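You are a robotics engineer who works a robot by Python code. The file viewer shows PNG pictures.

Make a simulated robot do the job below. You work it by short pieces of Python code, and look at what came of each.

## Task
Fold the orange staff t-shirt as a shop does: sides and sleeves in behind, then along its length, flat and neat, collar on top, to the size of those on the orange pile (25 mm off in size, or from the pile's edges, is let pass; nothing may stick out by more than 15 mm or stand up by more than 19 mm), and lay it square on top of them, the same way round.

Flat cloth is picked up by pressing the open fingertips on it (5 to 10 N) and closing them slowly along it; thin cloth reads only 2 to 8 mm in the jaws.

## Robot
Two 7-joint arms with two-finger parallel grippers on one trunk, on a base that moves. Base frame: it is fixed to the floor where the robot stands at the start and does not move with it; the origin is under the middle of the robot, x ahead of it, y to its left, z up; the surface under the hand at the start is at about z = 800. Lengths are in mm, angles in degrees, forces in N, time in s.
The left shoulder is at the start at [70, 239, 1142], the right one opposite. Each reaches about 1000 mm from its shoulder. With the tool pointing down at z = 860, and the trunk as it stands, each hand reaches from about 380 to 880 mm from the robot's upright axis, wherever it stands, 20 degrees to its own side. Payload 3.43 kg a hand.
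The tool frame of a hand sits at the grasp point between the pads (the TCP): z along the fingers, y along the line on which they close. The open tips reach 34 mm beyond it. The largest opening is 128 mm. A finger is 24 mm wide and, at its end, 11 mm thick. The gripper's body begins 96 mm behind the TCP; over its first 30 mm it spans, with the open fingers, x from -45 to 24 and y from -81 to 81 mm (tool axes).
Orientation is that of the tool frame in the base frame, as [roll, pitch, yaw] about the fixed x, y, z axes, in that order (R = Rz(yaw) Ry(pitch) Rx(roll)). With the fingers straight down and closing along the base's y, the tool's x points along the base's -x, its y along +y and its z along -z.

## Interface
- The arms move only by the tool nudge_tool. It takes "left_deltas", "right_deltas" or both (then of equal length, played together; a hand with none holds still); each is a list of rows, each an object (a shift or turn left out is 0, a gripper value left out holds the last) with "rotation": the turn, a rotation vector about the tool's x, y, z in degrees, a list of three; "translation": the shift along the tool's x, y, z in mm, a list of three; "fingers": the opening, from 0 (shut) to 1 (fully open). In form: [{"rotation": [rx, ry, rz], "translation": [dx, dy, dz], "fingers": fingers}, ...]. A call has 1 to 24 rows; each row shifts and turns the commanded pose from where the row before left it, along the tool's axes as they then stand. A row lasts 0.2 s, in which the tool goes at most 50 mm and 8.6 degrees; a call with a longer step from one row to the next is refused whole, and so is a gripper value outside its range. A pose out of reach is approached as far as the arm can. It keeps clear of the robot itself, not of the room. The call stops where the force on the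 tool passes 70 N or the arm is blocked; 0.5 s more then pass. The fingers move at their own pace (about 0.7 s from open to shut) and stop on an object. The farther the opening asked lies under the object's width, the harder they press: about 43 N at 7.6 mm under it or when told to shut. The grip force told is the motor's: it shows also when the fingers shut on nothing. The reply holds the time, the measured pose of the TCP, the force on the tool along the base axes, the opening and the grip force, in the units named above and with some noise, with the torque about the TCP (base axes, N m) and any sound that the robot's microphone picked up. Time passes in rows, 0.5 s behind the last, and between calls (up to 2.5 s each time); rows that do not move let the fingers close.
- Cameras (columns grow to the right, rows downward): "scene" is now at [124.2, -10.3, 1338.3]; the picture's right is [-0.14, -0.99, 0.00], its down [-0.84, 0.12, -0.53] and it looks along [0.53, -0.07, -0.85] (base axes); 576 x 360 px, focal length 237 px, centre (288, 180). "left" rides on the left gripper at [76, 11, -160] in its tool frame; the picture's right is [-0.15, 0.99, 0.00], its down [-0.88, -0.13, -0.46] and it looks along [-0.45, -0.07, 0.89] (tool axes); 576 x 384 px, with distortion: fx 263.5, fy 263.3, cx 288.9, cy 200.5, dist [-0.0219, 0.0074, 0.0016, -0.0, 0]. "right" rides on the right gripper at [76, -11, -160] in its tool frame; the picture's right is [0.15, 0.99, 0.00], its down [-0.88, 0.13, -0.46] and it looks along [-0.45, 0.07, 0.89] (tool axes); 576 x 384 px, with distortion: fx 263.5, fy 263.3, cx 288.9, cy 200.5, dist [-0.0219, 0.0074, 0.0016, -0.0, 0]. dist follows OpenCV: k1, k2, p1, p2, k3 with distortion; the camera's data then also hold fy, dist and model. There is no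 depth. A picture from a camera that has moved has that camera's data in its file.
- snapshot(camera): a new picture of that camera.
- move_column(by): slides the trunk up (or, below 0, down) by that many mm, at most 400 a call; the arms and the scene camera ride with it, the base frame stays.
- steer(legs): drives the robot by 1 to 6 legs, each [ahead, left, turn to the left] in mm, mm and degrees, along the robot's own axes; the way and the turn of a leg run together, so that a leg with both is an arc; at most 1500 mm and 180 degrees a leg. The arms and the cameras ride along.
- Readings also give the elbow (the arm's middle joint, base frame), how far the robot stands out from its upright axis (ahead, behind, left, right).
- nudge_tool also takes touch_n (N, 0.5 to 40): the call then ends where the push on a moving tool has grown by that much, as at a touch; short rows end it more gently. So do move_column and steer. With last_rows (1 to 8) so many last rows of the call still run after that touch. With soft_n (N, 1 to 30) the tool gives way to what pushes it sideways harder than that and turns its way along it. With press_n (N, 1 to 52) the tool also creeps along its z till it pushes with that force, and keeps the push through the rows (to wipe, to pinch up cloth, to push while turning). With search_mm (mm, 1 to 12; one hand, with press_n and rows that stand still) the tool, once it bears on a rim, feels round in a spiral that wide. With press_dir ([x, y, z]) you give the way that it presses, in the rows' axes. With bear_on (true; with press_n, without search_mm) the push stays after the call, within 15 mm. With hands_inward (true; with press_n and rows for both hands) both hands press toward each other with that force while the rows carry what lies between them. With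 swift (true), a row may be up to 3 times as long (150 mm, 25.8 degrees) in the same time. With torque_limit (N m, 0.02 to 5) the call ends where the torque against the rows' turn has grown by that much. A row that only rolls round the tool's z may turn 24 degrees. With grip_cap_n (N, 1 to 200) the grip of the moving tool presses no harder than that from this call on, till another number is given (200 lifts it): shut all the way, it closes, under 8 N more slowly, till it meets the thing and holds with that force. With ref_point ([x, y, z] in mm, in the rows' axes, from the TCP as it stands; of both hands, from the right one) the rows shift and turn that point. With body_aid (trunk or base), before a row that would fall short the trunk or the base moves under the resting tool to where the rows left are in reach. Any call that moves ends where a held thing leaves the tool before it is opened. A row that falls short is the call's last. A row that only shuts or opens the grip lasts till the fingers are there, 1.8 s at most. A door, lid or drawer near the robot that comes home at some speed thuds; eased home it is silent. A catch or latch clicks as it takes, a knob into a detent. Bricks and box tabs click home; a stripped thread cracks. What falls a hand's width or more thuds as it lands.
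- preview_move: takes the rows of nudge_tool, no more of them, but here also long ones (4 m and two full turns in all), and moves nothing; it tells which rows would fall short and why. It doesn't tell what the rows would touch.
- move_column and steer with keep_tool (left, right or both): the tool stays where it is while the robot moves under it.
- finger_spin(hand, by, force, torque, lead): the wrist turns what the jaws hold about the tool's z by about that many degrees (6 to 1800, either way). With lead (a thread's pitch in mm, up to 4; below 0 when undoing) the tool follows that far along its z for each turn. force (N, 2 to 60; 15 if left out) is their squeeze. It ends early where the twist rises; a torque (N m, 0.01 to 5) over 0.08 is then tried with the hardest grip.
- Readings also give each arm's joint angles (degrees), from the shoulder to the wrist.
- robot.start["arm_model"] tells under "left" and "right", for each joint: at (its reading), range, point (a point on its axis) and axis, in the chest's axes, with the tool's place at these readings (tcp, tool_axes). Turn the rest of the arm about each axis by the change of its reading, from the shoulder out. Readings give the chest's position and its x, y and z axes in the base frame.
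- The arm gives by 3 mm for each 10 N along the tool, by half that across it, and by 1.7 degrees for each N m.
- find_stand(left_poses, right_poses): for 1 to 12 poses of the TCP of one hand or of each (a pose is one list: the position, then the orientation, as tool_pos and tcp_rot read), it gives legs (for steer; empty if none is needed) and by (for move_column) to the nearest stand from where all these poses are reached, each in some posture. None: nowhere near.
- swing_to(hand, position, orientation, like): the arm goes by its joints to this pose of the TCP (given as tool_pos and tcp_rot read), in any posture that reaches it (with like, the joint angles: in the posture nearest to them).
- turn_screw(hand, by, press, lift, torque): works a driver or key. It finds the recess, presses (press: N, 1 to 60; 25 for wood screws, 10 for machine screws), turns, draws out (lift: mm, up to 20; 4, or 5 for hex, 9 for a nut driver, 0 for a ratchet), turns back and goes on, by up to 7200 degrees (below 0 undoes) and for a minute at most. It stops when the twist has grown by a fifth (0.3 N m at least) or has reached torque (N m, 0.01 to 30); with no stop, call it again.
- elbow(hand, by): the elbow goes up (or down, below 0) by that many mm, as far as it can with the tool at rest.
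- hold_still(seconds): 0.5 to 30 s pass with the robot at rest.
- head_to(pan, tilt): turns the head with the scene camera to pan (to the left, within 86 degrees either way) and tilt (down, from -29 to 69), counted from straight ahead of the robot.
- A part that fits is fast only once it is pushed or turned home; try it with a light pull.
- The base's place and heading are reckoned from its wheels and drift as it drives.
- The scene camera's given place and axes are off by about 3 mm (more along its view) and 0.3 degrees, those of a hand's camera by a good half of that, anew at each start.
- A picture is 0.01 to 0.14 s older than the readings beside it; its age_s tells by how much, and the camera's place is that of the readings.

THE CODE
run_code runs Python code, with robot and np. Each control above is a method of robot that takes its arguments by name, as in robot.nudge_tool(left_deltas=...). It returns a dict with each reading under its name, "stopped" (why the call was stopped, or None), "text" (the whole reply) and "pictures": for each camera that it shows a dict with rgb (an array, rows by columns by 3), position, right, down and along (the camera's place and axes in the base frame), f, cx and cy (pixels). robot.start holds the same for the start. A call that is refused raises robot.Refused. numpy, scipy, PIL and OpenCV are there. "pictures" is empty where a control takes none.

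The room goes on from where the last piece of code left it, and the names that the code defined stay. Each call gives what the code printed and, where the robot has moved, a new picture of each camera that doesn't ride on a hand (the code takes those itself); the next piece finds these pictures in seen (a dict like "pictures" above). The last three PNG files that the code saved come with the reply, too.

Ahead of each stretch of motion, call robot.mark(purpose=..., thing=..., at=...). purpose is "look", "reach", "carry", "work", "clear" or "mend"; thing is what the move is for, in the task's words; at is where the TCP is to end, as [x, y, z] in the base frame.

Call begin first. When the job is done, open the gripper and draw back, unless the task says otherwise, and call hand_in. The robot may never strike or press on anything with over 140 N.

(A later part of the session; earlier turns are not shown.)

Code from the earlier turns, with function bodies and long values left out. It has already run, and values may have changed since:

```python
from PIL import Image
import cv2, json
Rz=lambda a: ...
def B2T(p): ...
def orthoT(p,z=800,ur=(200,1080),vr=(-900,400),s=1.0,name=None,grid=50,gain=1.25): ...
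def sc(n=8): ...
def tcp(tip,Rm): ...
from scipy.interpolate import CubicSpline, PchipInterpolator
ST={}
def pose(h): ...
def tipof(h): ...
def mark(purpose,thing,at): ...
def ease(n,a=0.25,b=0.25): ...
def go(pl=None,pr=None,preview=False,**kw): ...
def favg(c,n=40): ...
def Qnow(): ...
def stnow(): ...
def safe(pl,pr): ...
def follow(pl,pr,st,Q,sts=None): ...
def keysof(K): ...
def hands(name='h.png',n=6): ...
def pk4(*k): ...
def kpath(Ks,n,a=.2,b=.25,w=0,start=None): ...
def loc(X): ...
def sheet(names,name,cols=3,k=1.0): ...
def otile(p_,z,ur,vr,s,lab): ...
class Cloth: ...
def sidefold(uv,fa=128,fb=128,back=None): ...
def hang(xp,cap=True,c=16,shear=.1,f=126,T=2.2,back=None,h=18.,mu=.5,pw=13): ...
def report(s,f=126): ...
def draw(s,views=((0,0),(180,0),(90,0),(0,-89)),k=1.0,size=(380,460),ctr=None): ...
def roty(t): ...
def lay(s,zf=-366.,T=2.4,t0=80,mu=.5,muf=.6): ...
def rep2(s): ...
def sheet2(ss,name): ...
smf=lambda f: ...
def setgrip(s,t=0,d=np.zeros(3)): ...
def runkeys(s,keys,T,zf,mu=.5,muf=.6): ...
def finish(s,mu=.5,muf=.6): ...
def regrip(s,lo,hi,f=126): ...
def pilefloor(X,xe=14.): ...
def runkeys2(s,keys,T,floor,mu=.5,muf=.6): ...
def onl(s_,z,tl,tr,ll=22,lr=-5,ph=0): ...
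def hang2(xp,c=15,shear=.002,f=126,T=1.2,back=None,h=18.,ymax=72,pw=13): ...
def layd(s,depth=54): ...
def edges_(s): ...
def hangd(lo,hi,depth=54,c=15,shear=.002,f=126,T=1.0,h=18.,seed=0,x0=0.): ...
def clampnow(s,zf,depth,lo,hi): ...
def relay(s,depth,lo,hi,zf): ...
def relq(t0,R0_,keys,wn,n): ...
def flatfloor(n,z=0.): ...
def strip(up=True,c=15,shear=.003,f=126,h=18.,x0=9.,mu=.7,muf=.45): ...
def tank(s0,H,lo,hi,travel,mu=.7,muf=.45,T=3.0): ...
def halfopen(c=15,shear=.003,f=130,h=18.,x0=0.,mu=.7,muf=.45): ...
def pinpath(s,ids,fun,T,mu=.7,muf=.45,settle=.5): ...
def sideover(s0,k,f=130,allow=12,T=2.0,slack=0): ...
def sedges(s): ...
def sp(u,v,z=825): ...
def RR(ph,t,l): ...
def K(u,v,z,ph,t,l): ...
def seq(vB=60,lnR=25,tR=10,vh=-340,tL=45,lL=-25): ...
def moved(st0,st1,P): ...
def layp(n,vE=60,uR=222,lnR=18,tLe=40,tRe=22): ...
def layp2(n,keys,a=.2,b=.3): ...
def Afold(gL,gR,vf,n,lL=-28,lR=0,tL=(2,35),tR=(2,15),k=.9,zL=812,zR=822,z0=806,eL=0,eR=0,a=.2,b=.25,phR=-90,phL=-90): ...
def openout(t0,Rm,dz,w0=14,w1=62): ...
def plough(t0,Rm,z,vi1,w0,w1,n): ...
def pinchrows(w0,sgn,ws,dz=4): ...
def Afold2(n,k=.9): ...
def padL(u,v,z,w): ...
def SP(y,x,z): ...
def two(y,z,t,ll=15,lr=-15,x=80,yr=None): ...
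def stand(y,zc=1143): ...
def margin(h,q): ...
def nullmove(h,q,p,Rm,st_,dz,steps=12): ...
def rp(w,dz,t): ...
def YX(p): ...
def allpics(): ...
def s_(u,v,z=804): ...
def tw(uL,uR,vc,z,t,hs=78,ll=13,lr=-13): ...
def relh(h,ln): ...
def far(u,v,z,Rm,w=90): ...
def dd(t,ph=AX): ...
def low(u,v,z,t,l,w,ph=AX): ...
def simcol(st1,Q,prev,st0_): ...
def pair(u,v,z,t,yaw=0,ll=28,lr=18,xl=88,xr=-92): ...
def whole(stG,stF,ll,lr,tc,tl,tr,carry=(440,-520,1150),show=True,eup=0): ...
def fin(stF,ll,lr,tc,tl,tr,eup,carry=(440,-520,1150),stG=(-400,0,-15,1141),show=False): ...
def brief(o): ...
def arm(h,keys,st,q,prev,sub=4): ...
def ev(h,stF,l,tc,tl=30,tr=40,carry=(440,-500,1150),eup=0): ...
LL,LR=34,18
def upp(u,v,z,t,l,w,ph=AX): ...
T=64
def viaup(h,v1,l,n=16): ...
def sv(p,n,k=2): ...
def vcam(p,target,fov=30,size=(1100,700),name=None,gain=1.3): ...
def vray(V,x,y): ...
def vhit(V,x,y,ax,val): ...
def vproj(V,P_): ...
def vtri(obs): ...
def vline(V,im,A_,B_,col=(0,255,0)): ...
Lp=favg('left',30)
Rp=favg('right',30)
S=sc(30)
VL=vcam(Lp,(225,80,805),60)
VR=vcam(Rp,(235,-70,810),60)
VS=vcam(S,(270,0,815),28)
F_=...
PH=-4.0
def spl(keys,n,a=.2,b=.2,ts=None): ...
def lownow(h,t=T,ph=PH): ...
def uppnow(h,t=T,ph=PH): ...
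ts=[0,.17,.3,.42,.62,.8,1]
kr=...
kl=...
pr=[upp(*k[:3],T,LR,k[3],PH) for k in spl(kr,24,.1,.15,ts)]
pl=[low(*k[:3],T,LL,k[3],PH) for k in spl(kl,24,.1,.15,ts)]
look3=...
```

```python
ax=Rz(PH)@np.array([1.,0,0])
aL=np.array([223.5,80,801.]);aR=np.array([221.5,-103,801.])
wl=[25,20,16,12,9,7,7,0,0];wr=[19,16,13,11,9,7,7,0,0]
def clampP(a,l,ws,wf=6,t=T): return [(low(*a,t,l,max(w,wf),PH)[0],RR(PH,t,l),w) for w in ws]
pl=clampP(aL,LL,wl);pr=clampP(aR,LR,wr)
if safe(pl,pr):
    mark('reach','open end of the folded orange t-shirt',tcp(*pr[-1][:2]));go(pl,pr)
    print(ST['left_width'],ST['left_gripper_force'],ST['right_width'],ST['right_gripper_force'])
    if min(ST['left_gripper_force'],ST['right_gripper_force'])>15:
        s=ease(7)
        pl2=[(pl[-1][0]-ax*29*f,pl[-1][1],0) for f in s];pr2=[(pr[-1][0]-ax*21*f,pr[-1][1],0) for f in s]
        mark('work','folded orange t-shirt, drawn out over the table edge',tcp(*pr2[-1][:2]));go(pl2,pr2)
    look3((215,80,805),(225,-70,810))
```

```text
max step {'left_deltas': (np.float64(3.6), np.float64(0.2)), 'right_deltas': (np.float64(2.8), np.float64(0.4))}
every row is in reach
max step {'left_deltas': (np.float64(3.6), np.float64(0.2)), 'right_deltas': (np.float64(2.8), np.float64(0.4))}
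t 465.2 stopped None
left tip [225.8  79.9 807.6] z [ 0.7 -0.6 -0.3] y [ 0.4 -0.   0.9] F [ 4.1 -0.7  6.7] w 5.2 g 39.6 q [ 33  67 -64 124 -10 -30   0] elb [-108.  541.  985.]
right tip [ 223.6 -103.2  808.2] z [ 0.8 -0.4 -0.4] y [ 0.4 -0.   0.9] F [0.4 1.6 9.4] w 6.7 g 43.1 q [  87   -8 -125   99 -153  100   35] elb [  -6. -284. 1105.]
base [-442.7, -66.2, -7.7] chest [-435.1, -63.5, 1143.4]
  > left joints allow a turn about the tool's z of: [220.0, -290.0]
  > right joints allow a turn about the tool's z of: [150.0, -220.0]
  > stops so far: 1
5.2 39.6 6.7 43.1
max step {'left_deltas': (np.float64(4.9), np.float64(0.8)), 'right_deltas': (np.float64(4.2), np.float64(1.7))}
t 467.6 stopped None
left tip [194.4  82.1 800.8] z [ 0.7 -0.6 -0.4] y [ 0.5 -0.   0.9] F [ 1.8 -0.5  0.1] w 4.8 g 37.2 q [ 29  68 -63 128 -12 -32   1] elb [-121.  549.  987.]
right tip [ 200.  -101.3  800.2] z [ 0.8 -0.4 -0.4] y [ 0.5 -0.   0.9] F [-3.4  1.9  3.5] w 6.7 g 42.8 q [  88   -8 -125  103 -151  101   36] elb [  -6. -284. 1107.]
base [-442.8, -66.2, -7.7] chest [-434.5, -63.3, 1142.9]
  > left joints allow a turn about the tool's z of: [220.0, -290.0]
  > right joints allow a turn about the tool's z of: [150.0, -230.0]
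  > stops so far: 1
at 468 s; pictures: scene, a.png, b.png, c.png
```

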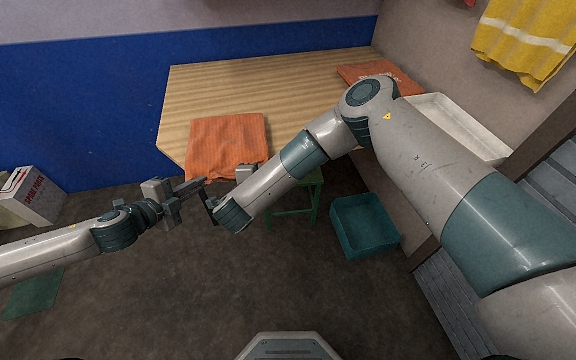

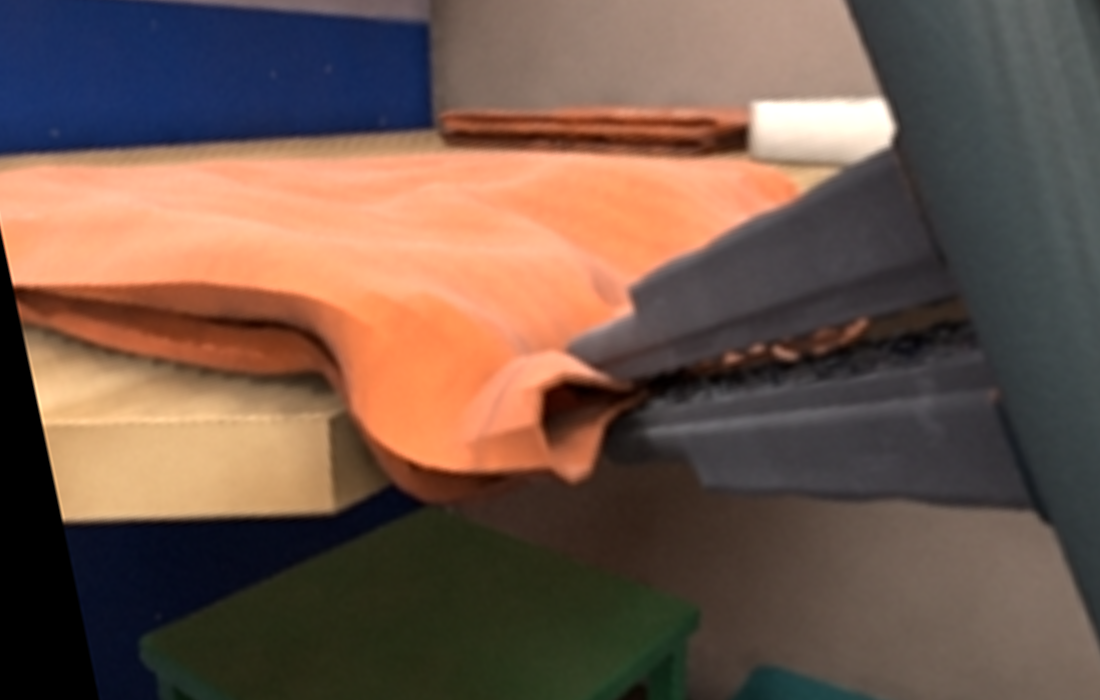

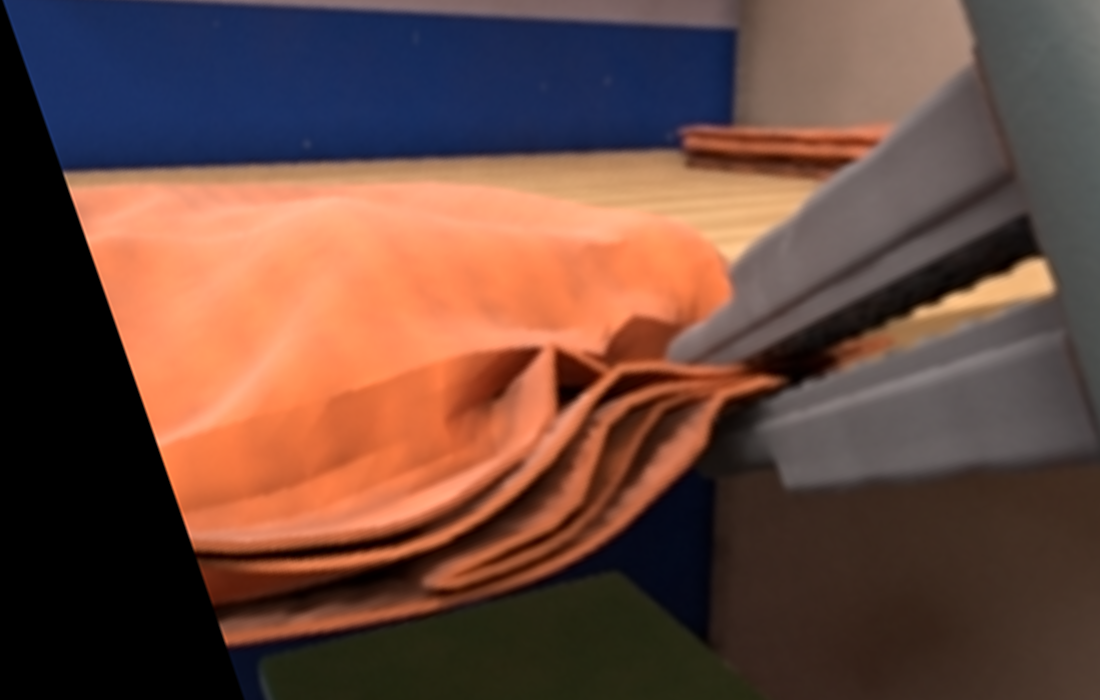

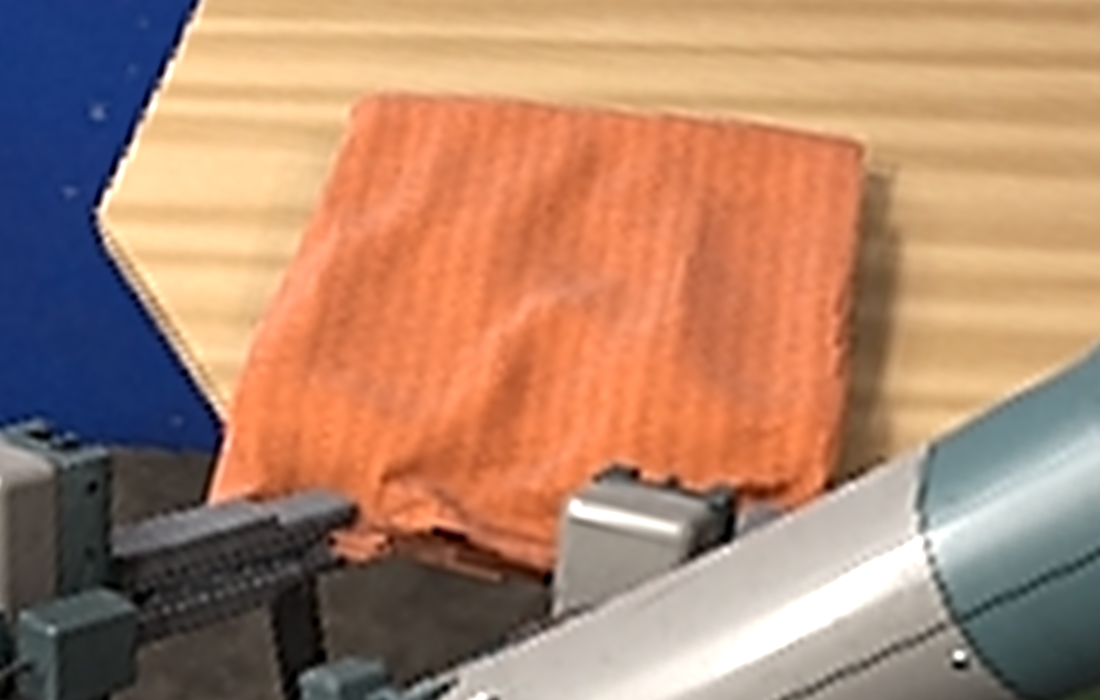

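```python
a0=lownow('left');b0=lownow('right');print(a0,b0)
ts=[0,.25,.6,1]
kl=[(*a0,6),(a0[0]-1,a0[1],a0[2]-2,40),(a0[0]-3,a0[1]+1,762,92),(a0[0]+2,a0[1]+2,727,127)]
kr=[(*b0,7),(b0[0]-1,b0[1],b0[2]-2,40),(b0[0]-3,b0[1]+3,762,92),(b0[0]-2,-84,727,127)]
pl=[low(*k[:3],T,LL,k[3],PH) for k in spl(kl,11,.15,.2,ts)];pr=[low(*k[:3],T,LR,k[3],PH) for k in spl(kr,11,.15,.2,ts)]
print(follow(pl,pr,stnow(),Qnow())[1])
if safe(pl,pr):
    mark('reach','open end of the folded orange t-shirt, deeper grip',tcp(*pr[-1][:2]));go(pl,pr)
    look3((215,80,790),(225,-70,795))
```

```text
[193.3  82.2 798.6] [ 198.5 -101.2  797.2]
{'err': 0, 'L': [30, 65, -63, 121, -12, -27, 1], 'eL': [-115, 537, 974], 'cL': {}, 'R': [85, -11, -126, 94, -152, 97, 34], 'eR': [-12, -263, 1091], 'cR': {}, 'gg': 49, 'ad': 236}
max step {'left_deltas': (np.float64(6.6), np.float64(0.7)), 'right_deltas': (np.float64(6.7), np.float64(1.1))}
every row is in reach
max step {'left_deltas': (np.float64(6.6), np.float64(0.7)), 'right_deltas': (np.float64(6.7), np.float64(1.1))}
t 470.2 stopped None
left tip [222.8  81.1 783.9] z [ 0.7 -0.6 -0.4] y [ 0.4 -0.   0.9] F [ 1.7 -1.1 -0.7] w 124.7 g 0.1 q [ 30  66 -62 122 -12 -28   1] elb [-114.  538.  973.]
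right tip [224.6 -86.7 783.7] z [ 0.8 -0.4 -0.4] y [ 0.5 -0.   0.9] F [-3.   1.6  1.7] w 124.3 g 0.1 q [  86  -10 -126   95 -152   98   34] elb [  -7. -266. 1092.]
base [-442.8, -66.2, -7.7] chest [-433.9, -63.2, 1142.9]
  > left joints allow a turn about the tool's z of: [230.0, -290.0]
  > right joints allow a turn about the tool's z of: [150.0, -220.0]
  > stops so far: 1
at 471 s; pictures: scene, a.png, b.png, c.png
```

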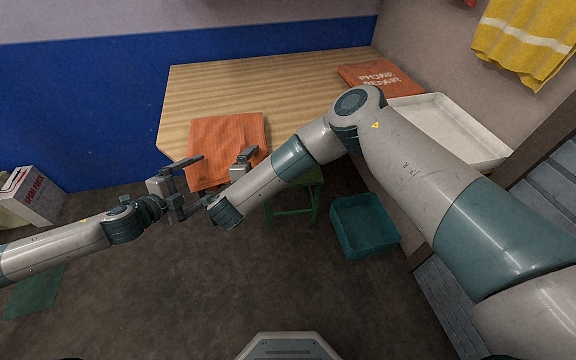

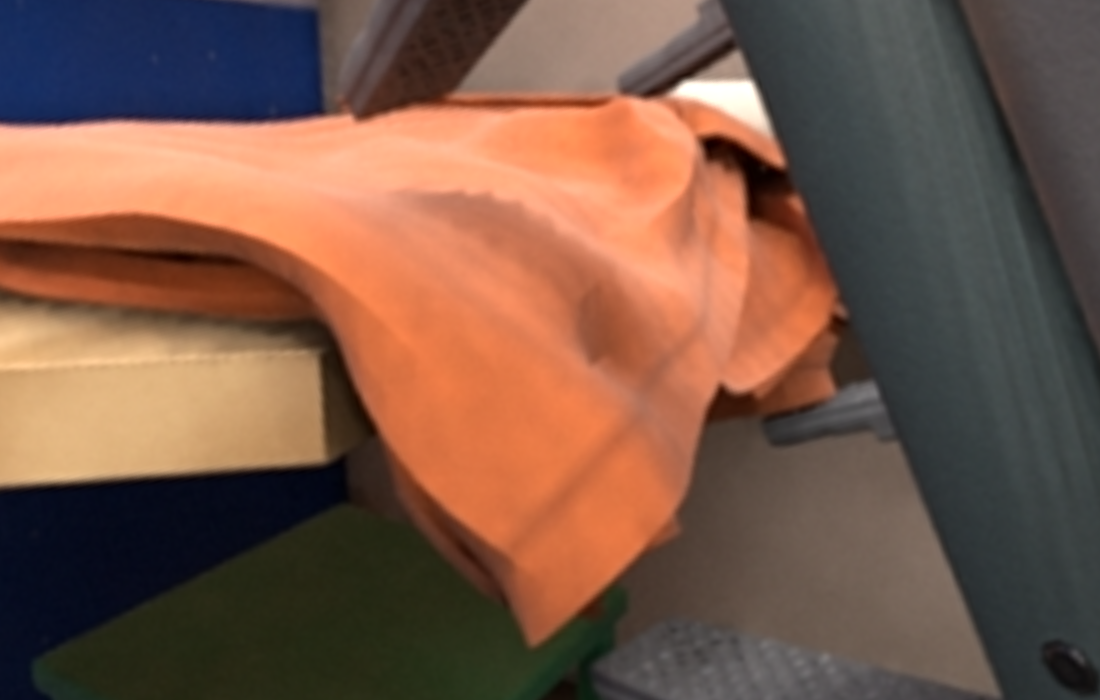

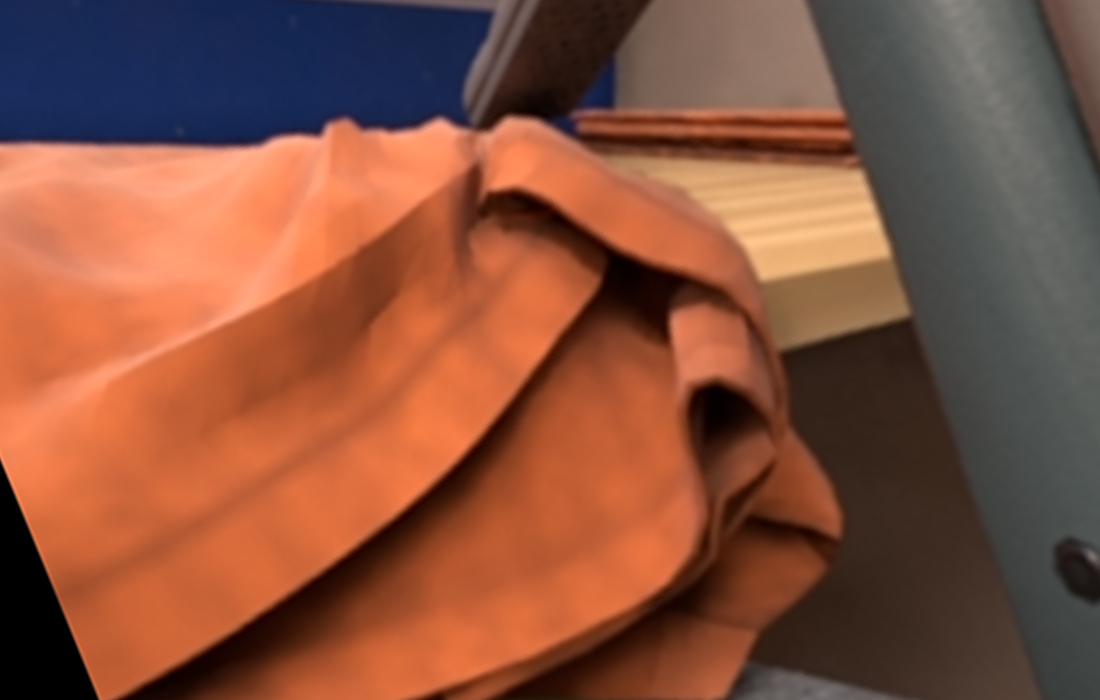

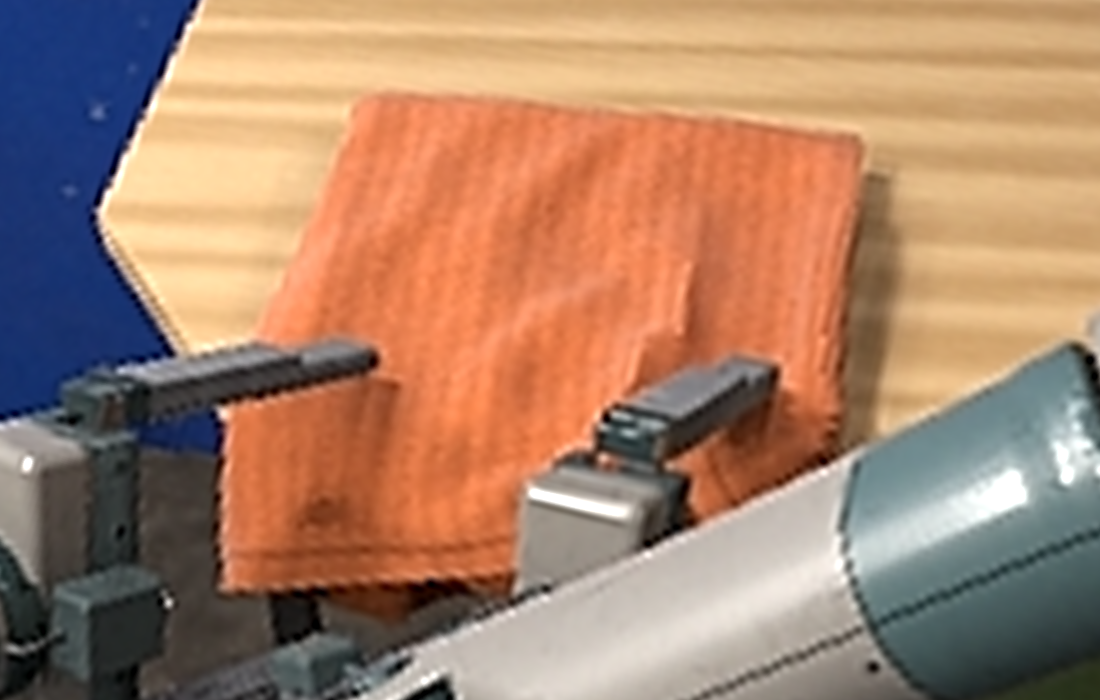

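```python
Lp=favg('left',30);Rp=favg('right',30);S=sc(30);L2,R2,S2=Lp,Rp,S
VL=vcam(Lp,(215,75,775),66,(1100,900),name='a.png');VR=vcam(Rp,(215,-60,780),70,(1100,900),name='b.png');VS=vcam(S,(240,0,800),26,(1100,900),name='c.png')
print(VL['C'],VR['C'])
```

```text
[134.3 259.5 845. ] [ 84.8  56.1 844.1]
at 471 s; pictures: a.png, b.png, c.png
```

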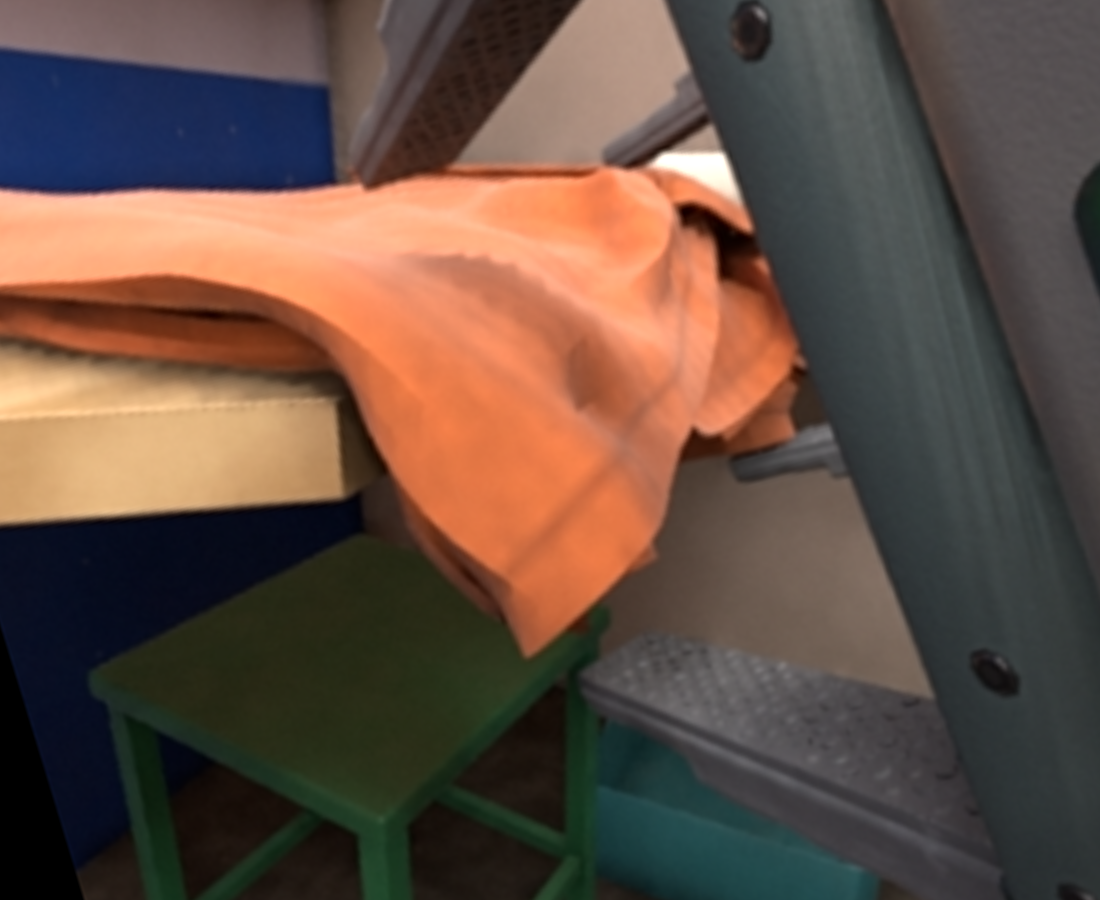

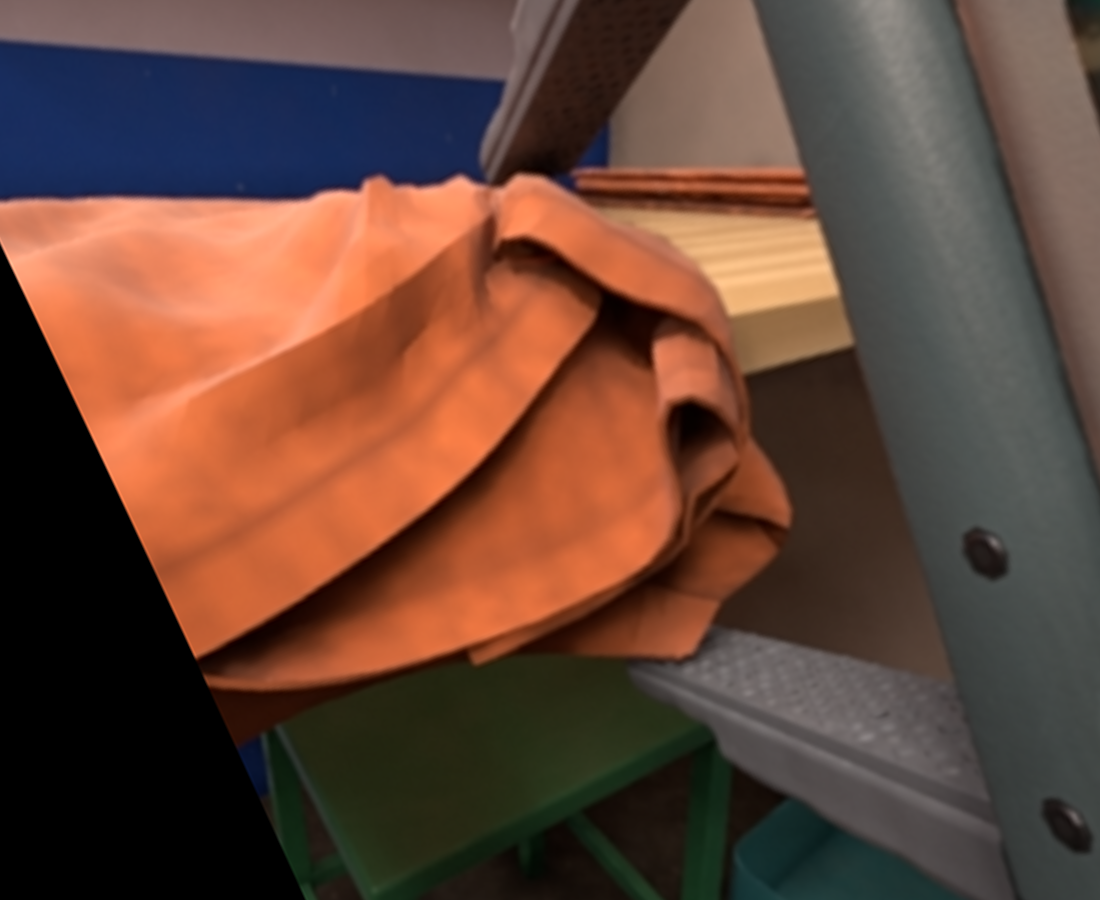

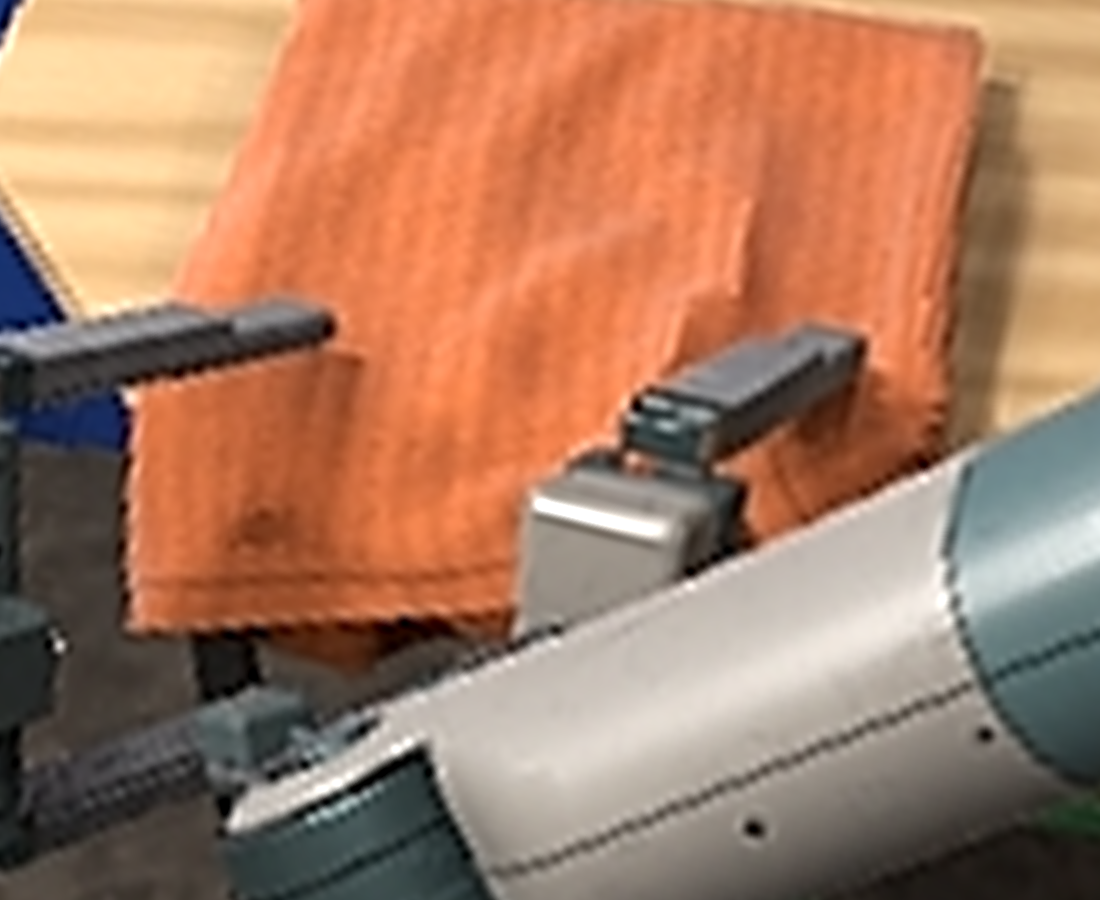

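```python
F_={'collar tip R':[(VR,690,657),(VL,795,437)],
'corner R':[(VR,790,525),(VL,806,366)],
'flap corner R':[(VR,476,664),(VL,728,440)],
'ply2 edge':[(VR,675,520),(VL,795,340)],
'pleat':[(VR,498,240),(VL,680,207)],
'hem L corner':[(VL,528,657),(VS,130,630)],
'collar tip L':[(VL,588,632),(VS,358,668)],
'flap tip L':[(VL,656,556),(VS,400,650)],
'top ridge':[(VR,377,178),(VS,738,290)],
'sh L':[(VL,500,618),(VS,150,610)]}
for k,o in F_.items(): print(k,*vtri(o))
print(lownow('left'),lownow('right'),uppnow('left'),uppnow('right'))
for nm,V,x,y in(('L lower tip corner a',VL,582,672),('L lower tip corner b',VL,645,635)): print(nm,vhit(V,x,y,2,725),vhit(V,x,y,2,730))
print('table',vhit(VL,337,398,2,800),vhit(VL,343,498,2,780),vhit(VR,835,295,2,800),vhit(VR,750,373,2,780),vhit(VR,850,348,2,780))
```

```text
collar tip R [172.3 -62.9 742.7] [0.4, 0.4]
corner R [ 175.1 -102.4  761.3] [0.1, 0.1]
flap corner R [189.2 -18.1 753. ] [0.5, 0.5]
ply2 edge [173.6 -55.2 779.9] [1.9, 1.9]
pleat [218.1 -48.2 828.1] [0.6, 0.6]
hem L corner [191.9 135.1 754.7] [1.9, 1.9]
collar tip L [208.7  63.9 718.6] [0.8, 0.8]
flap tip L [196.7  47.3 739.5] [3.6, 3.6]
top ridge [280.6 -57.7 839.5] [0.9, 0.9]
sh L [199.8 129.7 757.6] [2.7, 2.7]
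[195.5  83.  727.8] [197.4 -84.8 727.9] [250.1  79.2 839.9] [251.8 -88.6 839.6]
L lower tip corner a [198.8  92.4 725. ] [196.1  99.4 730. ]
L lower tip corner b [189.7  69.9 725. ] [187.4  77.8 730. ]
table [237.  129.1 800. ] [235.6 131.8 780. ] [ 225.6 -203.7  800. ] [ 225.8 -156.1  780. ] [ 222.7 -213.9  780. ]
at 471 s; pictures: none, as the robot has not moved
```

```python
T2=70
a0=lownow('left');b0=lownow('right')
ts=[0,.16,.42,.5,.64,.78,.89,1]
#      u   v   z    w   tilt
kl=[(*a0,127,64),(204,106,724,127,67),(244,84,714,127,70),(244,83,724,120,70),(226,84,746,100,70),(214,84,769,76,70),(211,84,787,58,70),(213,84,803,42,70)]
kr=[(*b0,127,64),(206,-81,724,127,67),(231,-84,718,127,70),(227,-84,727,124,70),(211,-83,751,98,70),(204,-83,772,76,70),(204,-83,788,59,70),(207,-83,803,44,70)]
pl=[low(*k[:3],k[4],LL,k[3],PH) for k in spl(kl,24,.08,.12,ts)];pr=[low(*k[:3],k[4],LR,k[3],PH) for k in spl(kr,24,.08,.12,ts)]
for x,y in list(zip(pl,pr))[1::2]: print(np.round(x[0]-x[2]/2*abs(x[1][:,1])*[1,-1,1]),np.round(x[0]+x[2]/2*x[1][:,1]),'|',np.round(y[0]-y[2]/2*y[1][:,1]),np.round(y[0]+y[2]/2*y[1][:,1]))
print(follow(pl[:11],pr[:11],stnow(),Qnow())[1]);print(follow(pl,pr,stnow(),Qnow())[1])
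if safe(pl,pr):
    mark('reach','open end of the folded orange t-shirt, deeper grip',tcp(*pr[-1][:2]));go(pl,pr)
    look3((200,80,805),(205,-70,810),fov=66)
```

```text
[197.  96. 727.] [251.  92. 842.] | [200. -83. 726.] [253. -86. 842.]
[203. 106. 724.] [253. 102. 841.] | [205. -81. 724.] [255. -85. 841.]
[216. 101. 721.] [263.  98. 839.] | [214. -82. 722.] [261. -85. 840.]
[234.  91. 716.] [279.  88. 835.] | [225. -83. 719.] [270. -86. 838.]
[244.  84. 714.] [287.  81. 833.] | [231. -84. 718.] [274. -87. 837.]
[244.  83. 725.] [285.  80. 837.] | [226. -84. 728.] [269. -87. 844.]
[232.  84. 739.] [269.  81. 839.] | [215. -83. 744.] [252. -86. 844.]
[221.  84. 754.] [253.  82. 840.] | [208. -83. 758.] [239. -85. 843.]
[214.  84. 768.] [240.  82. 840.] | [204. -83. 771.] [230. -85. 843.]
[211.  84. 783.] [232.  83. 841.] | [204. -83. 785.] [225. -84. 843.]
[212.  84. 797.] [228.  83. 842.] | [205. -83. 797.] [222. -84. 844.]
[213.  84. 803.] [227.  83. 842.] | [207. -83. 803.] [222. -84. 844.]
{'err': 0, 'L': [27, 61, -58, 112, -21, -21, 3], 'eL': [-114, 519, 944], 'cL': {}, 'R': [83, -12, -129, 88, -157, 96, 36], 'eR': [-14, -251, 1076], 'cR': {}, 'gg': 51, 'ad': 238}
{'err': 0, 'L': [27, 66, -59, 124, -18, -29, 2], 'eL': [-125, 544, 976], 'cL': {}, 'R': [87, -11, -126, 98, -154, 103, 38], 'eR': [-10, -260, 1106], 'cR': {}, 'gg': 49, 'ad': 236}
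max step {'left_deltas': (np.float64(10.2), np.float64(0.9)), 'right_deltas': (np.float64(8.5), np.float64(1.0))}
every row is in reach
max step {'left_deltas': (np.float64(10.2), np.float64(0.9)), 'right_deltas': (np.float64(8.5), np.float64(1.0))}
t 476.7 stopped None
left tip [220.2  83.4 822.5] z [ 0.7 -0.6 -0.3] y [ 0.3 -0.   0.9] F [ 1.2 -0.7 -0.6] w 41.1 g 0.3 q [ 27  67 -59 126 -19 -30   3] elb [-122.  545.  977.]
right tip [214.8 -83.8 823.3] z [ 0.9 -0.4 -0.3] y [ 0.3 -0.   0.9] F [-2.8  2.5  1. ] w 42.9 g 0.4 q [  88  -11 -126  100 -155  104   38] elb [  -6. -263. 1106.]
base [-442.8, -66.2, -7.7] chest [-434.0, -63.2, 1142.4]
  > left joints allow a turn about the tool's z of: [220.0, -300.0]
  > right joints allow a turn about the tool's z of: [140.0, -230.0]
  > stops so far: 1
at 477 s; pictures: scene, a.png, b.png, c.png
```

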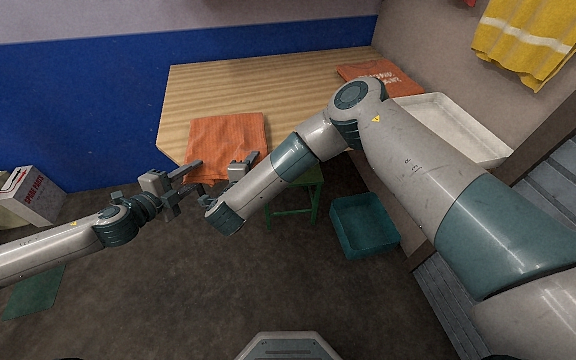

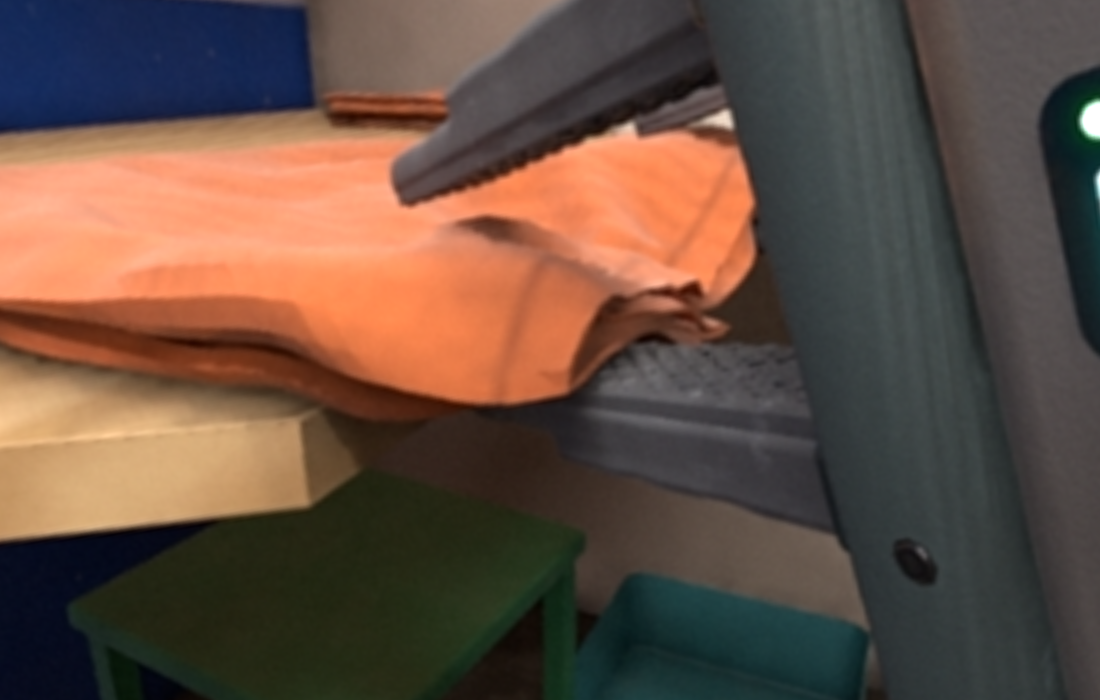

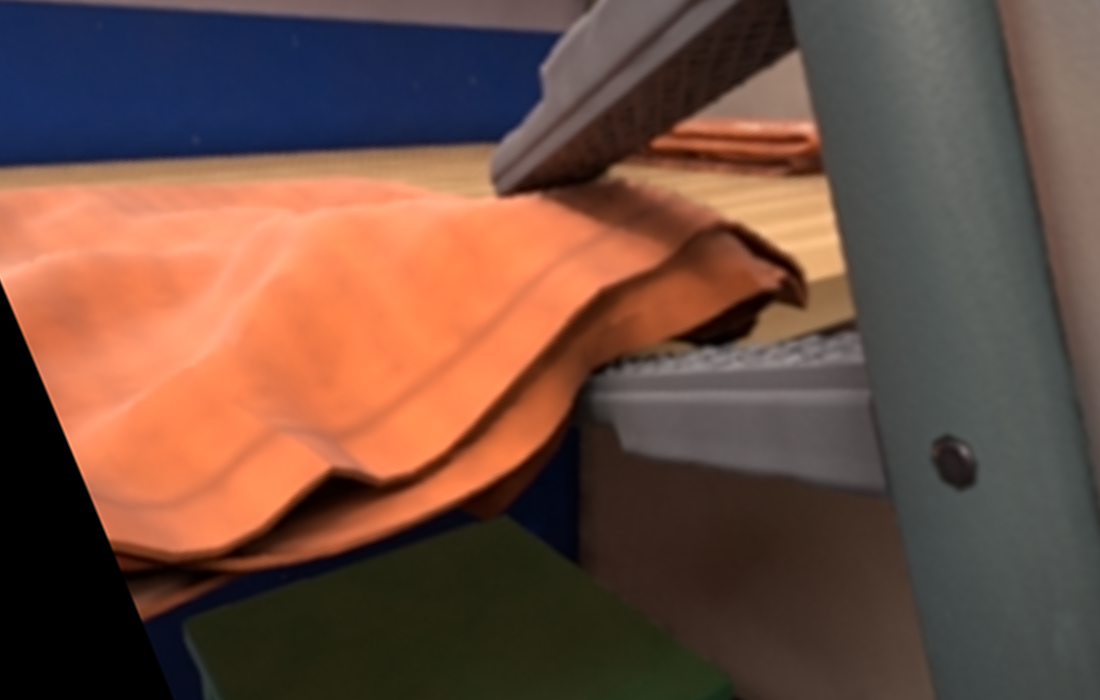

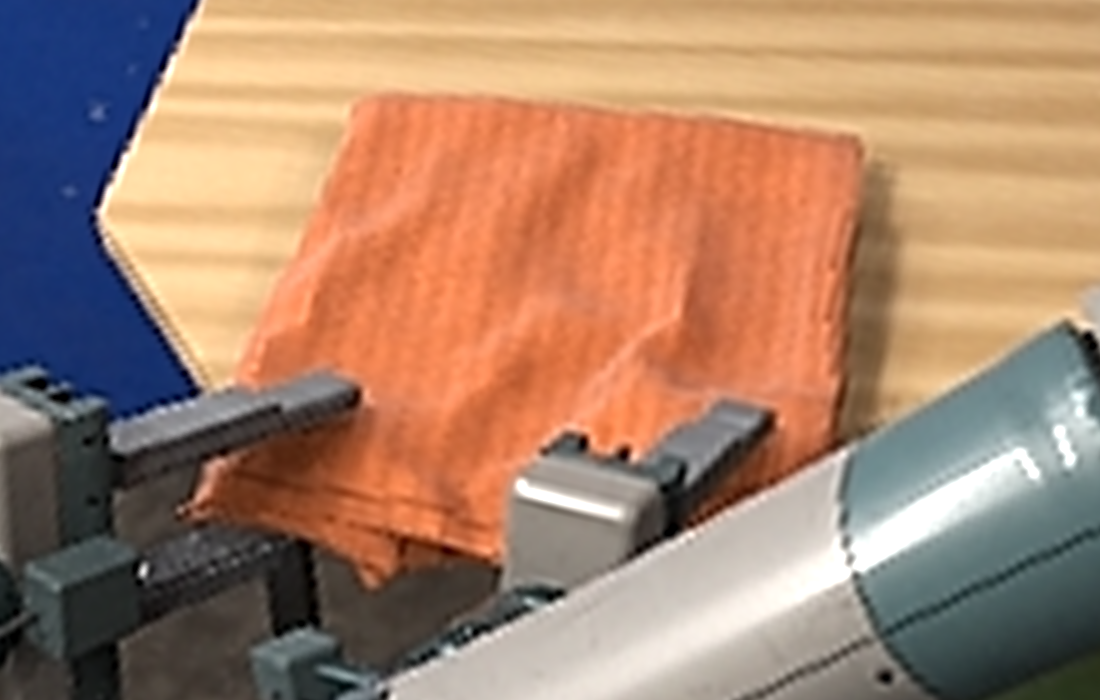

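```python
Lp=favg('left',40);Rp=favg('right',40);L3,R3=Lp,Rp
VR=vcam(Rp,(195,-75,800),42,(1100,900),name='b.png',gain=1.7);VL=vcam(Lp,(185,-20,800),34,(1100,900),name='a.png',gain=1.7)
sv(Rp,'c.png')
print(VR['C'],VL['C']);lw=lownow('right',70);Rm=pose('right')[1]
for a in(0,20,40,60):
    print(a,[np.round(vproj(VR,lw-a*Rm[:,2]+s*12*Rm[:,0])) for s in(-1,1)],np.round(lw-a*Rm[:,2]))
```

```text
[ 68.3  57.9 867.3] [125.  261.6 873.1]
0 [array([600., 377.]), array([451., 414.])] [207. -83. 803.]
20 [array([661., 369.]), array([500., 410.])] [190. -76. 810.]
40 [array([735., 359.]), array([560., 405.])] [173. -69. 816.]
60 [array([826., 347.]), array([635., 398.])] [155. -61. 823.]
at 477 s; pictures: b.png, a.png, c.png
```

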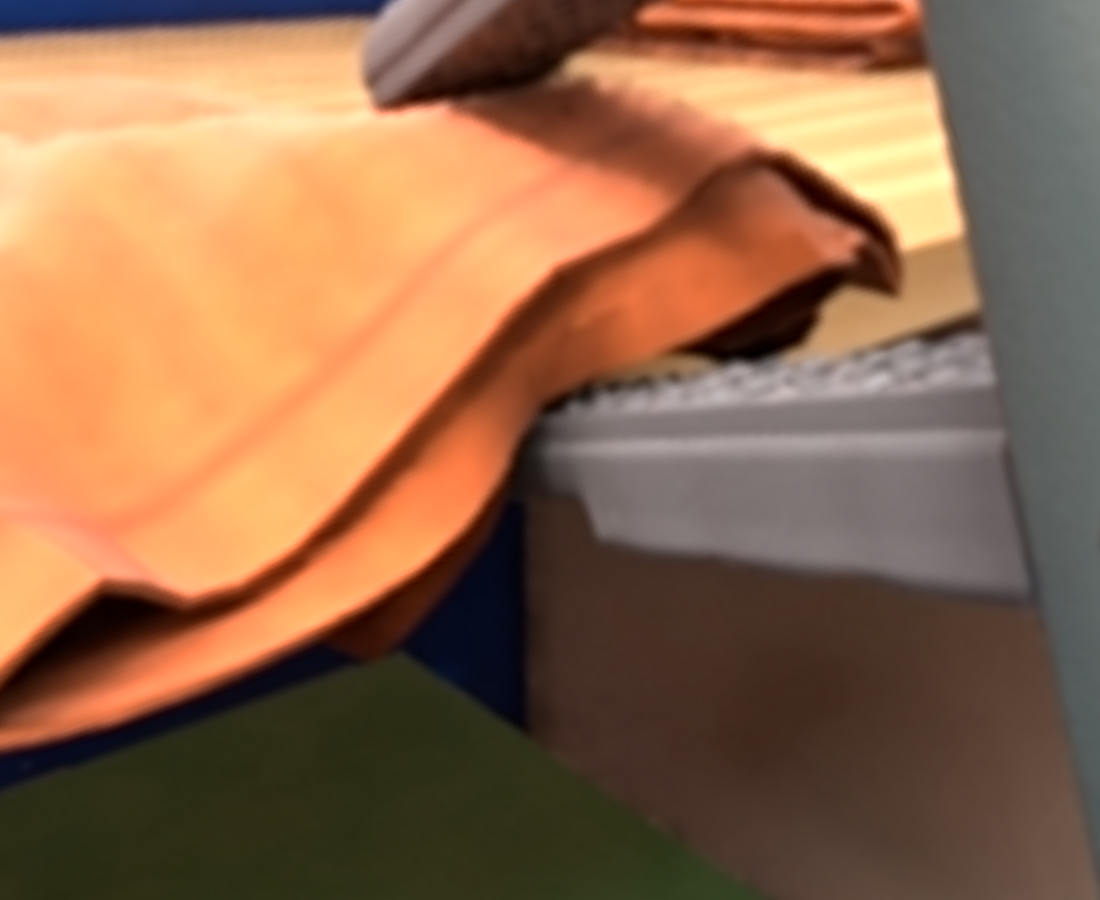

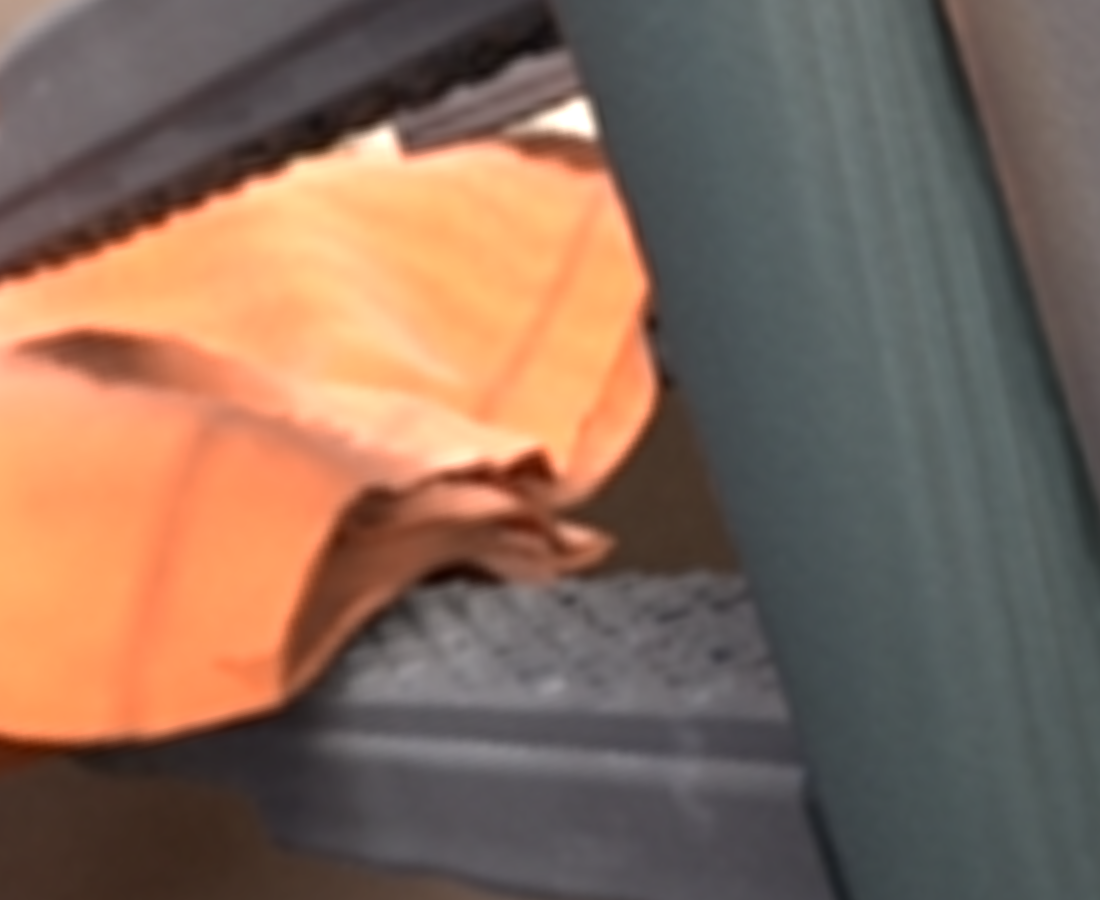

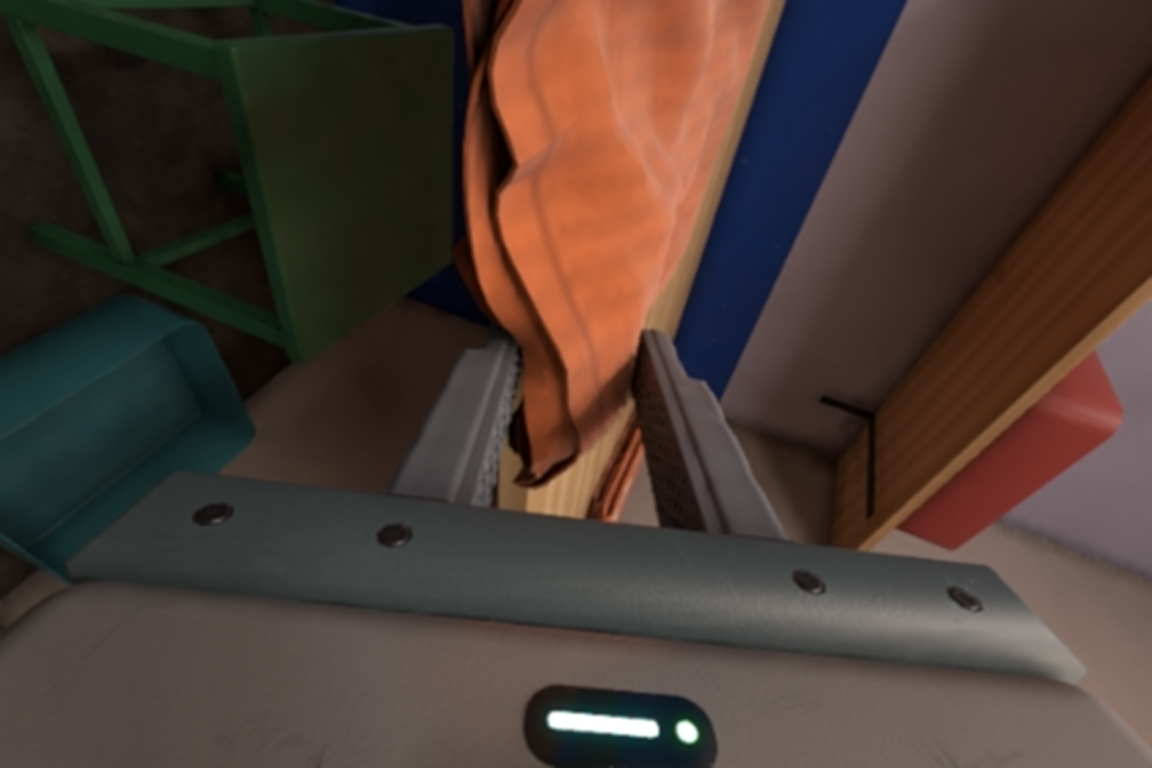

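```python
aL=lownow('left',70);b0=lownow('right',70)
wl=[37,32,27,22,18,14,11,9,8,8,0,0]
pl=[(low(*aL,70,LL,max(w,7),PH)[0],RR(PH,70,LL),w) for w in wl]
kr=[(*b0,43,70),(200,-85,778,70,70),(190,-92,745,104,70),(186,-100,716,127,70)]
pr=[low(*k[:3],k[4],LR,k[3],PH) for k in spl(kr,12,.15,.2)]
print(follow(pl,pr,stnow(),Qnow())[1])
if safe(pl,pr):
    mark('mend','right shoulder of the orange t-shirt, curled under the finger',tcp(*pr[-1][:2]));go(pl,pr)
    Lp=favg('left',30);Rp=favg('right',30);S=sc(16);L4,R4=Lp,Rp
    VL=vcam(Lp,(200,20,785),56,(1100,900),name='a.png');VR=vcam(Rp,(205,-60,780),66,(1100,900),name='b.png');VS=vcam(S,(290,0,815),34,name='c.png')
```

```text
{'err': 0, 'L': [25, 66, -58, 124, -22, -28, 5], 'eL': [-130, 543, 967], 'cL': {}, 'R': [83, -10, -130, 97, -158, 102, 40], 'eR': [-14, -267, 1072], 'cR': {}, 'gg': 49, 'ad': 237}
max step {'left_deltas': (np.float64(2.5), np.float64(0.2)), 'right_deltas': (np.float64(6.2), np.float64(0.4))}
every row is in reach
max step {'left_deltas': (np.float64(2.5), np.float64(0.2)), 'right_deltas': (np.float64(6.2), np.float64(0.4))}
t 479.5 stopped None
left tip [215.5  83.6 807.8] z [ 0.7 -0.6 -0.3] y [ 0.3 -0.   0.9] F [ 2.5 -0.1  2.4] w 7.8 g 34.1 q [ 25  66 -58 125 -22 -30   4] elb [-127.  544.  968.]
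right tip [ 207.4 -100.8  776.1] z [ 0.9 -0.4 -0.3] y [ 0.3 -0.   0.9] F [-2.9  2.7  1.8] w 125.1 g 0.0 q [  83  -10 -130   98 -158  104   41] elb [  -9. -268. 1073.]
base [-442.8, -66.2, -7.7] chest [-434.3, -63.4, 1142.4]
  > left joints allow a turn about the tool's z of: [220.0, -300.0]
  > right joints allow a turn about the tool's z of: [130.0, -230.0]
  > stops so far: 1
at 480 s; pictures: scene, a.png, b.png, c.png
```

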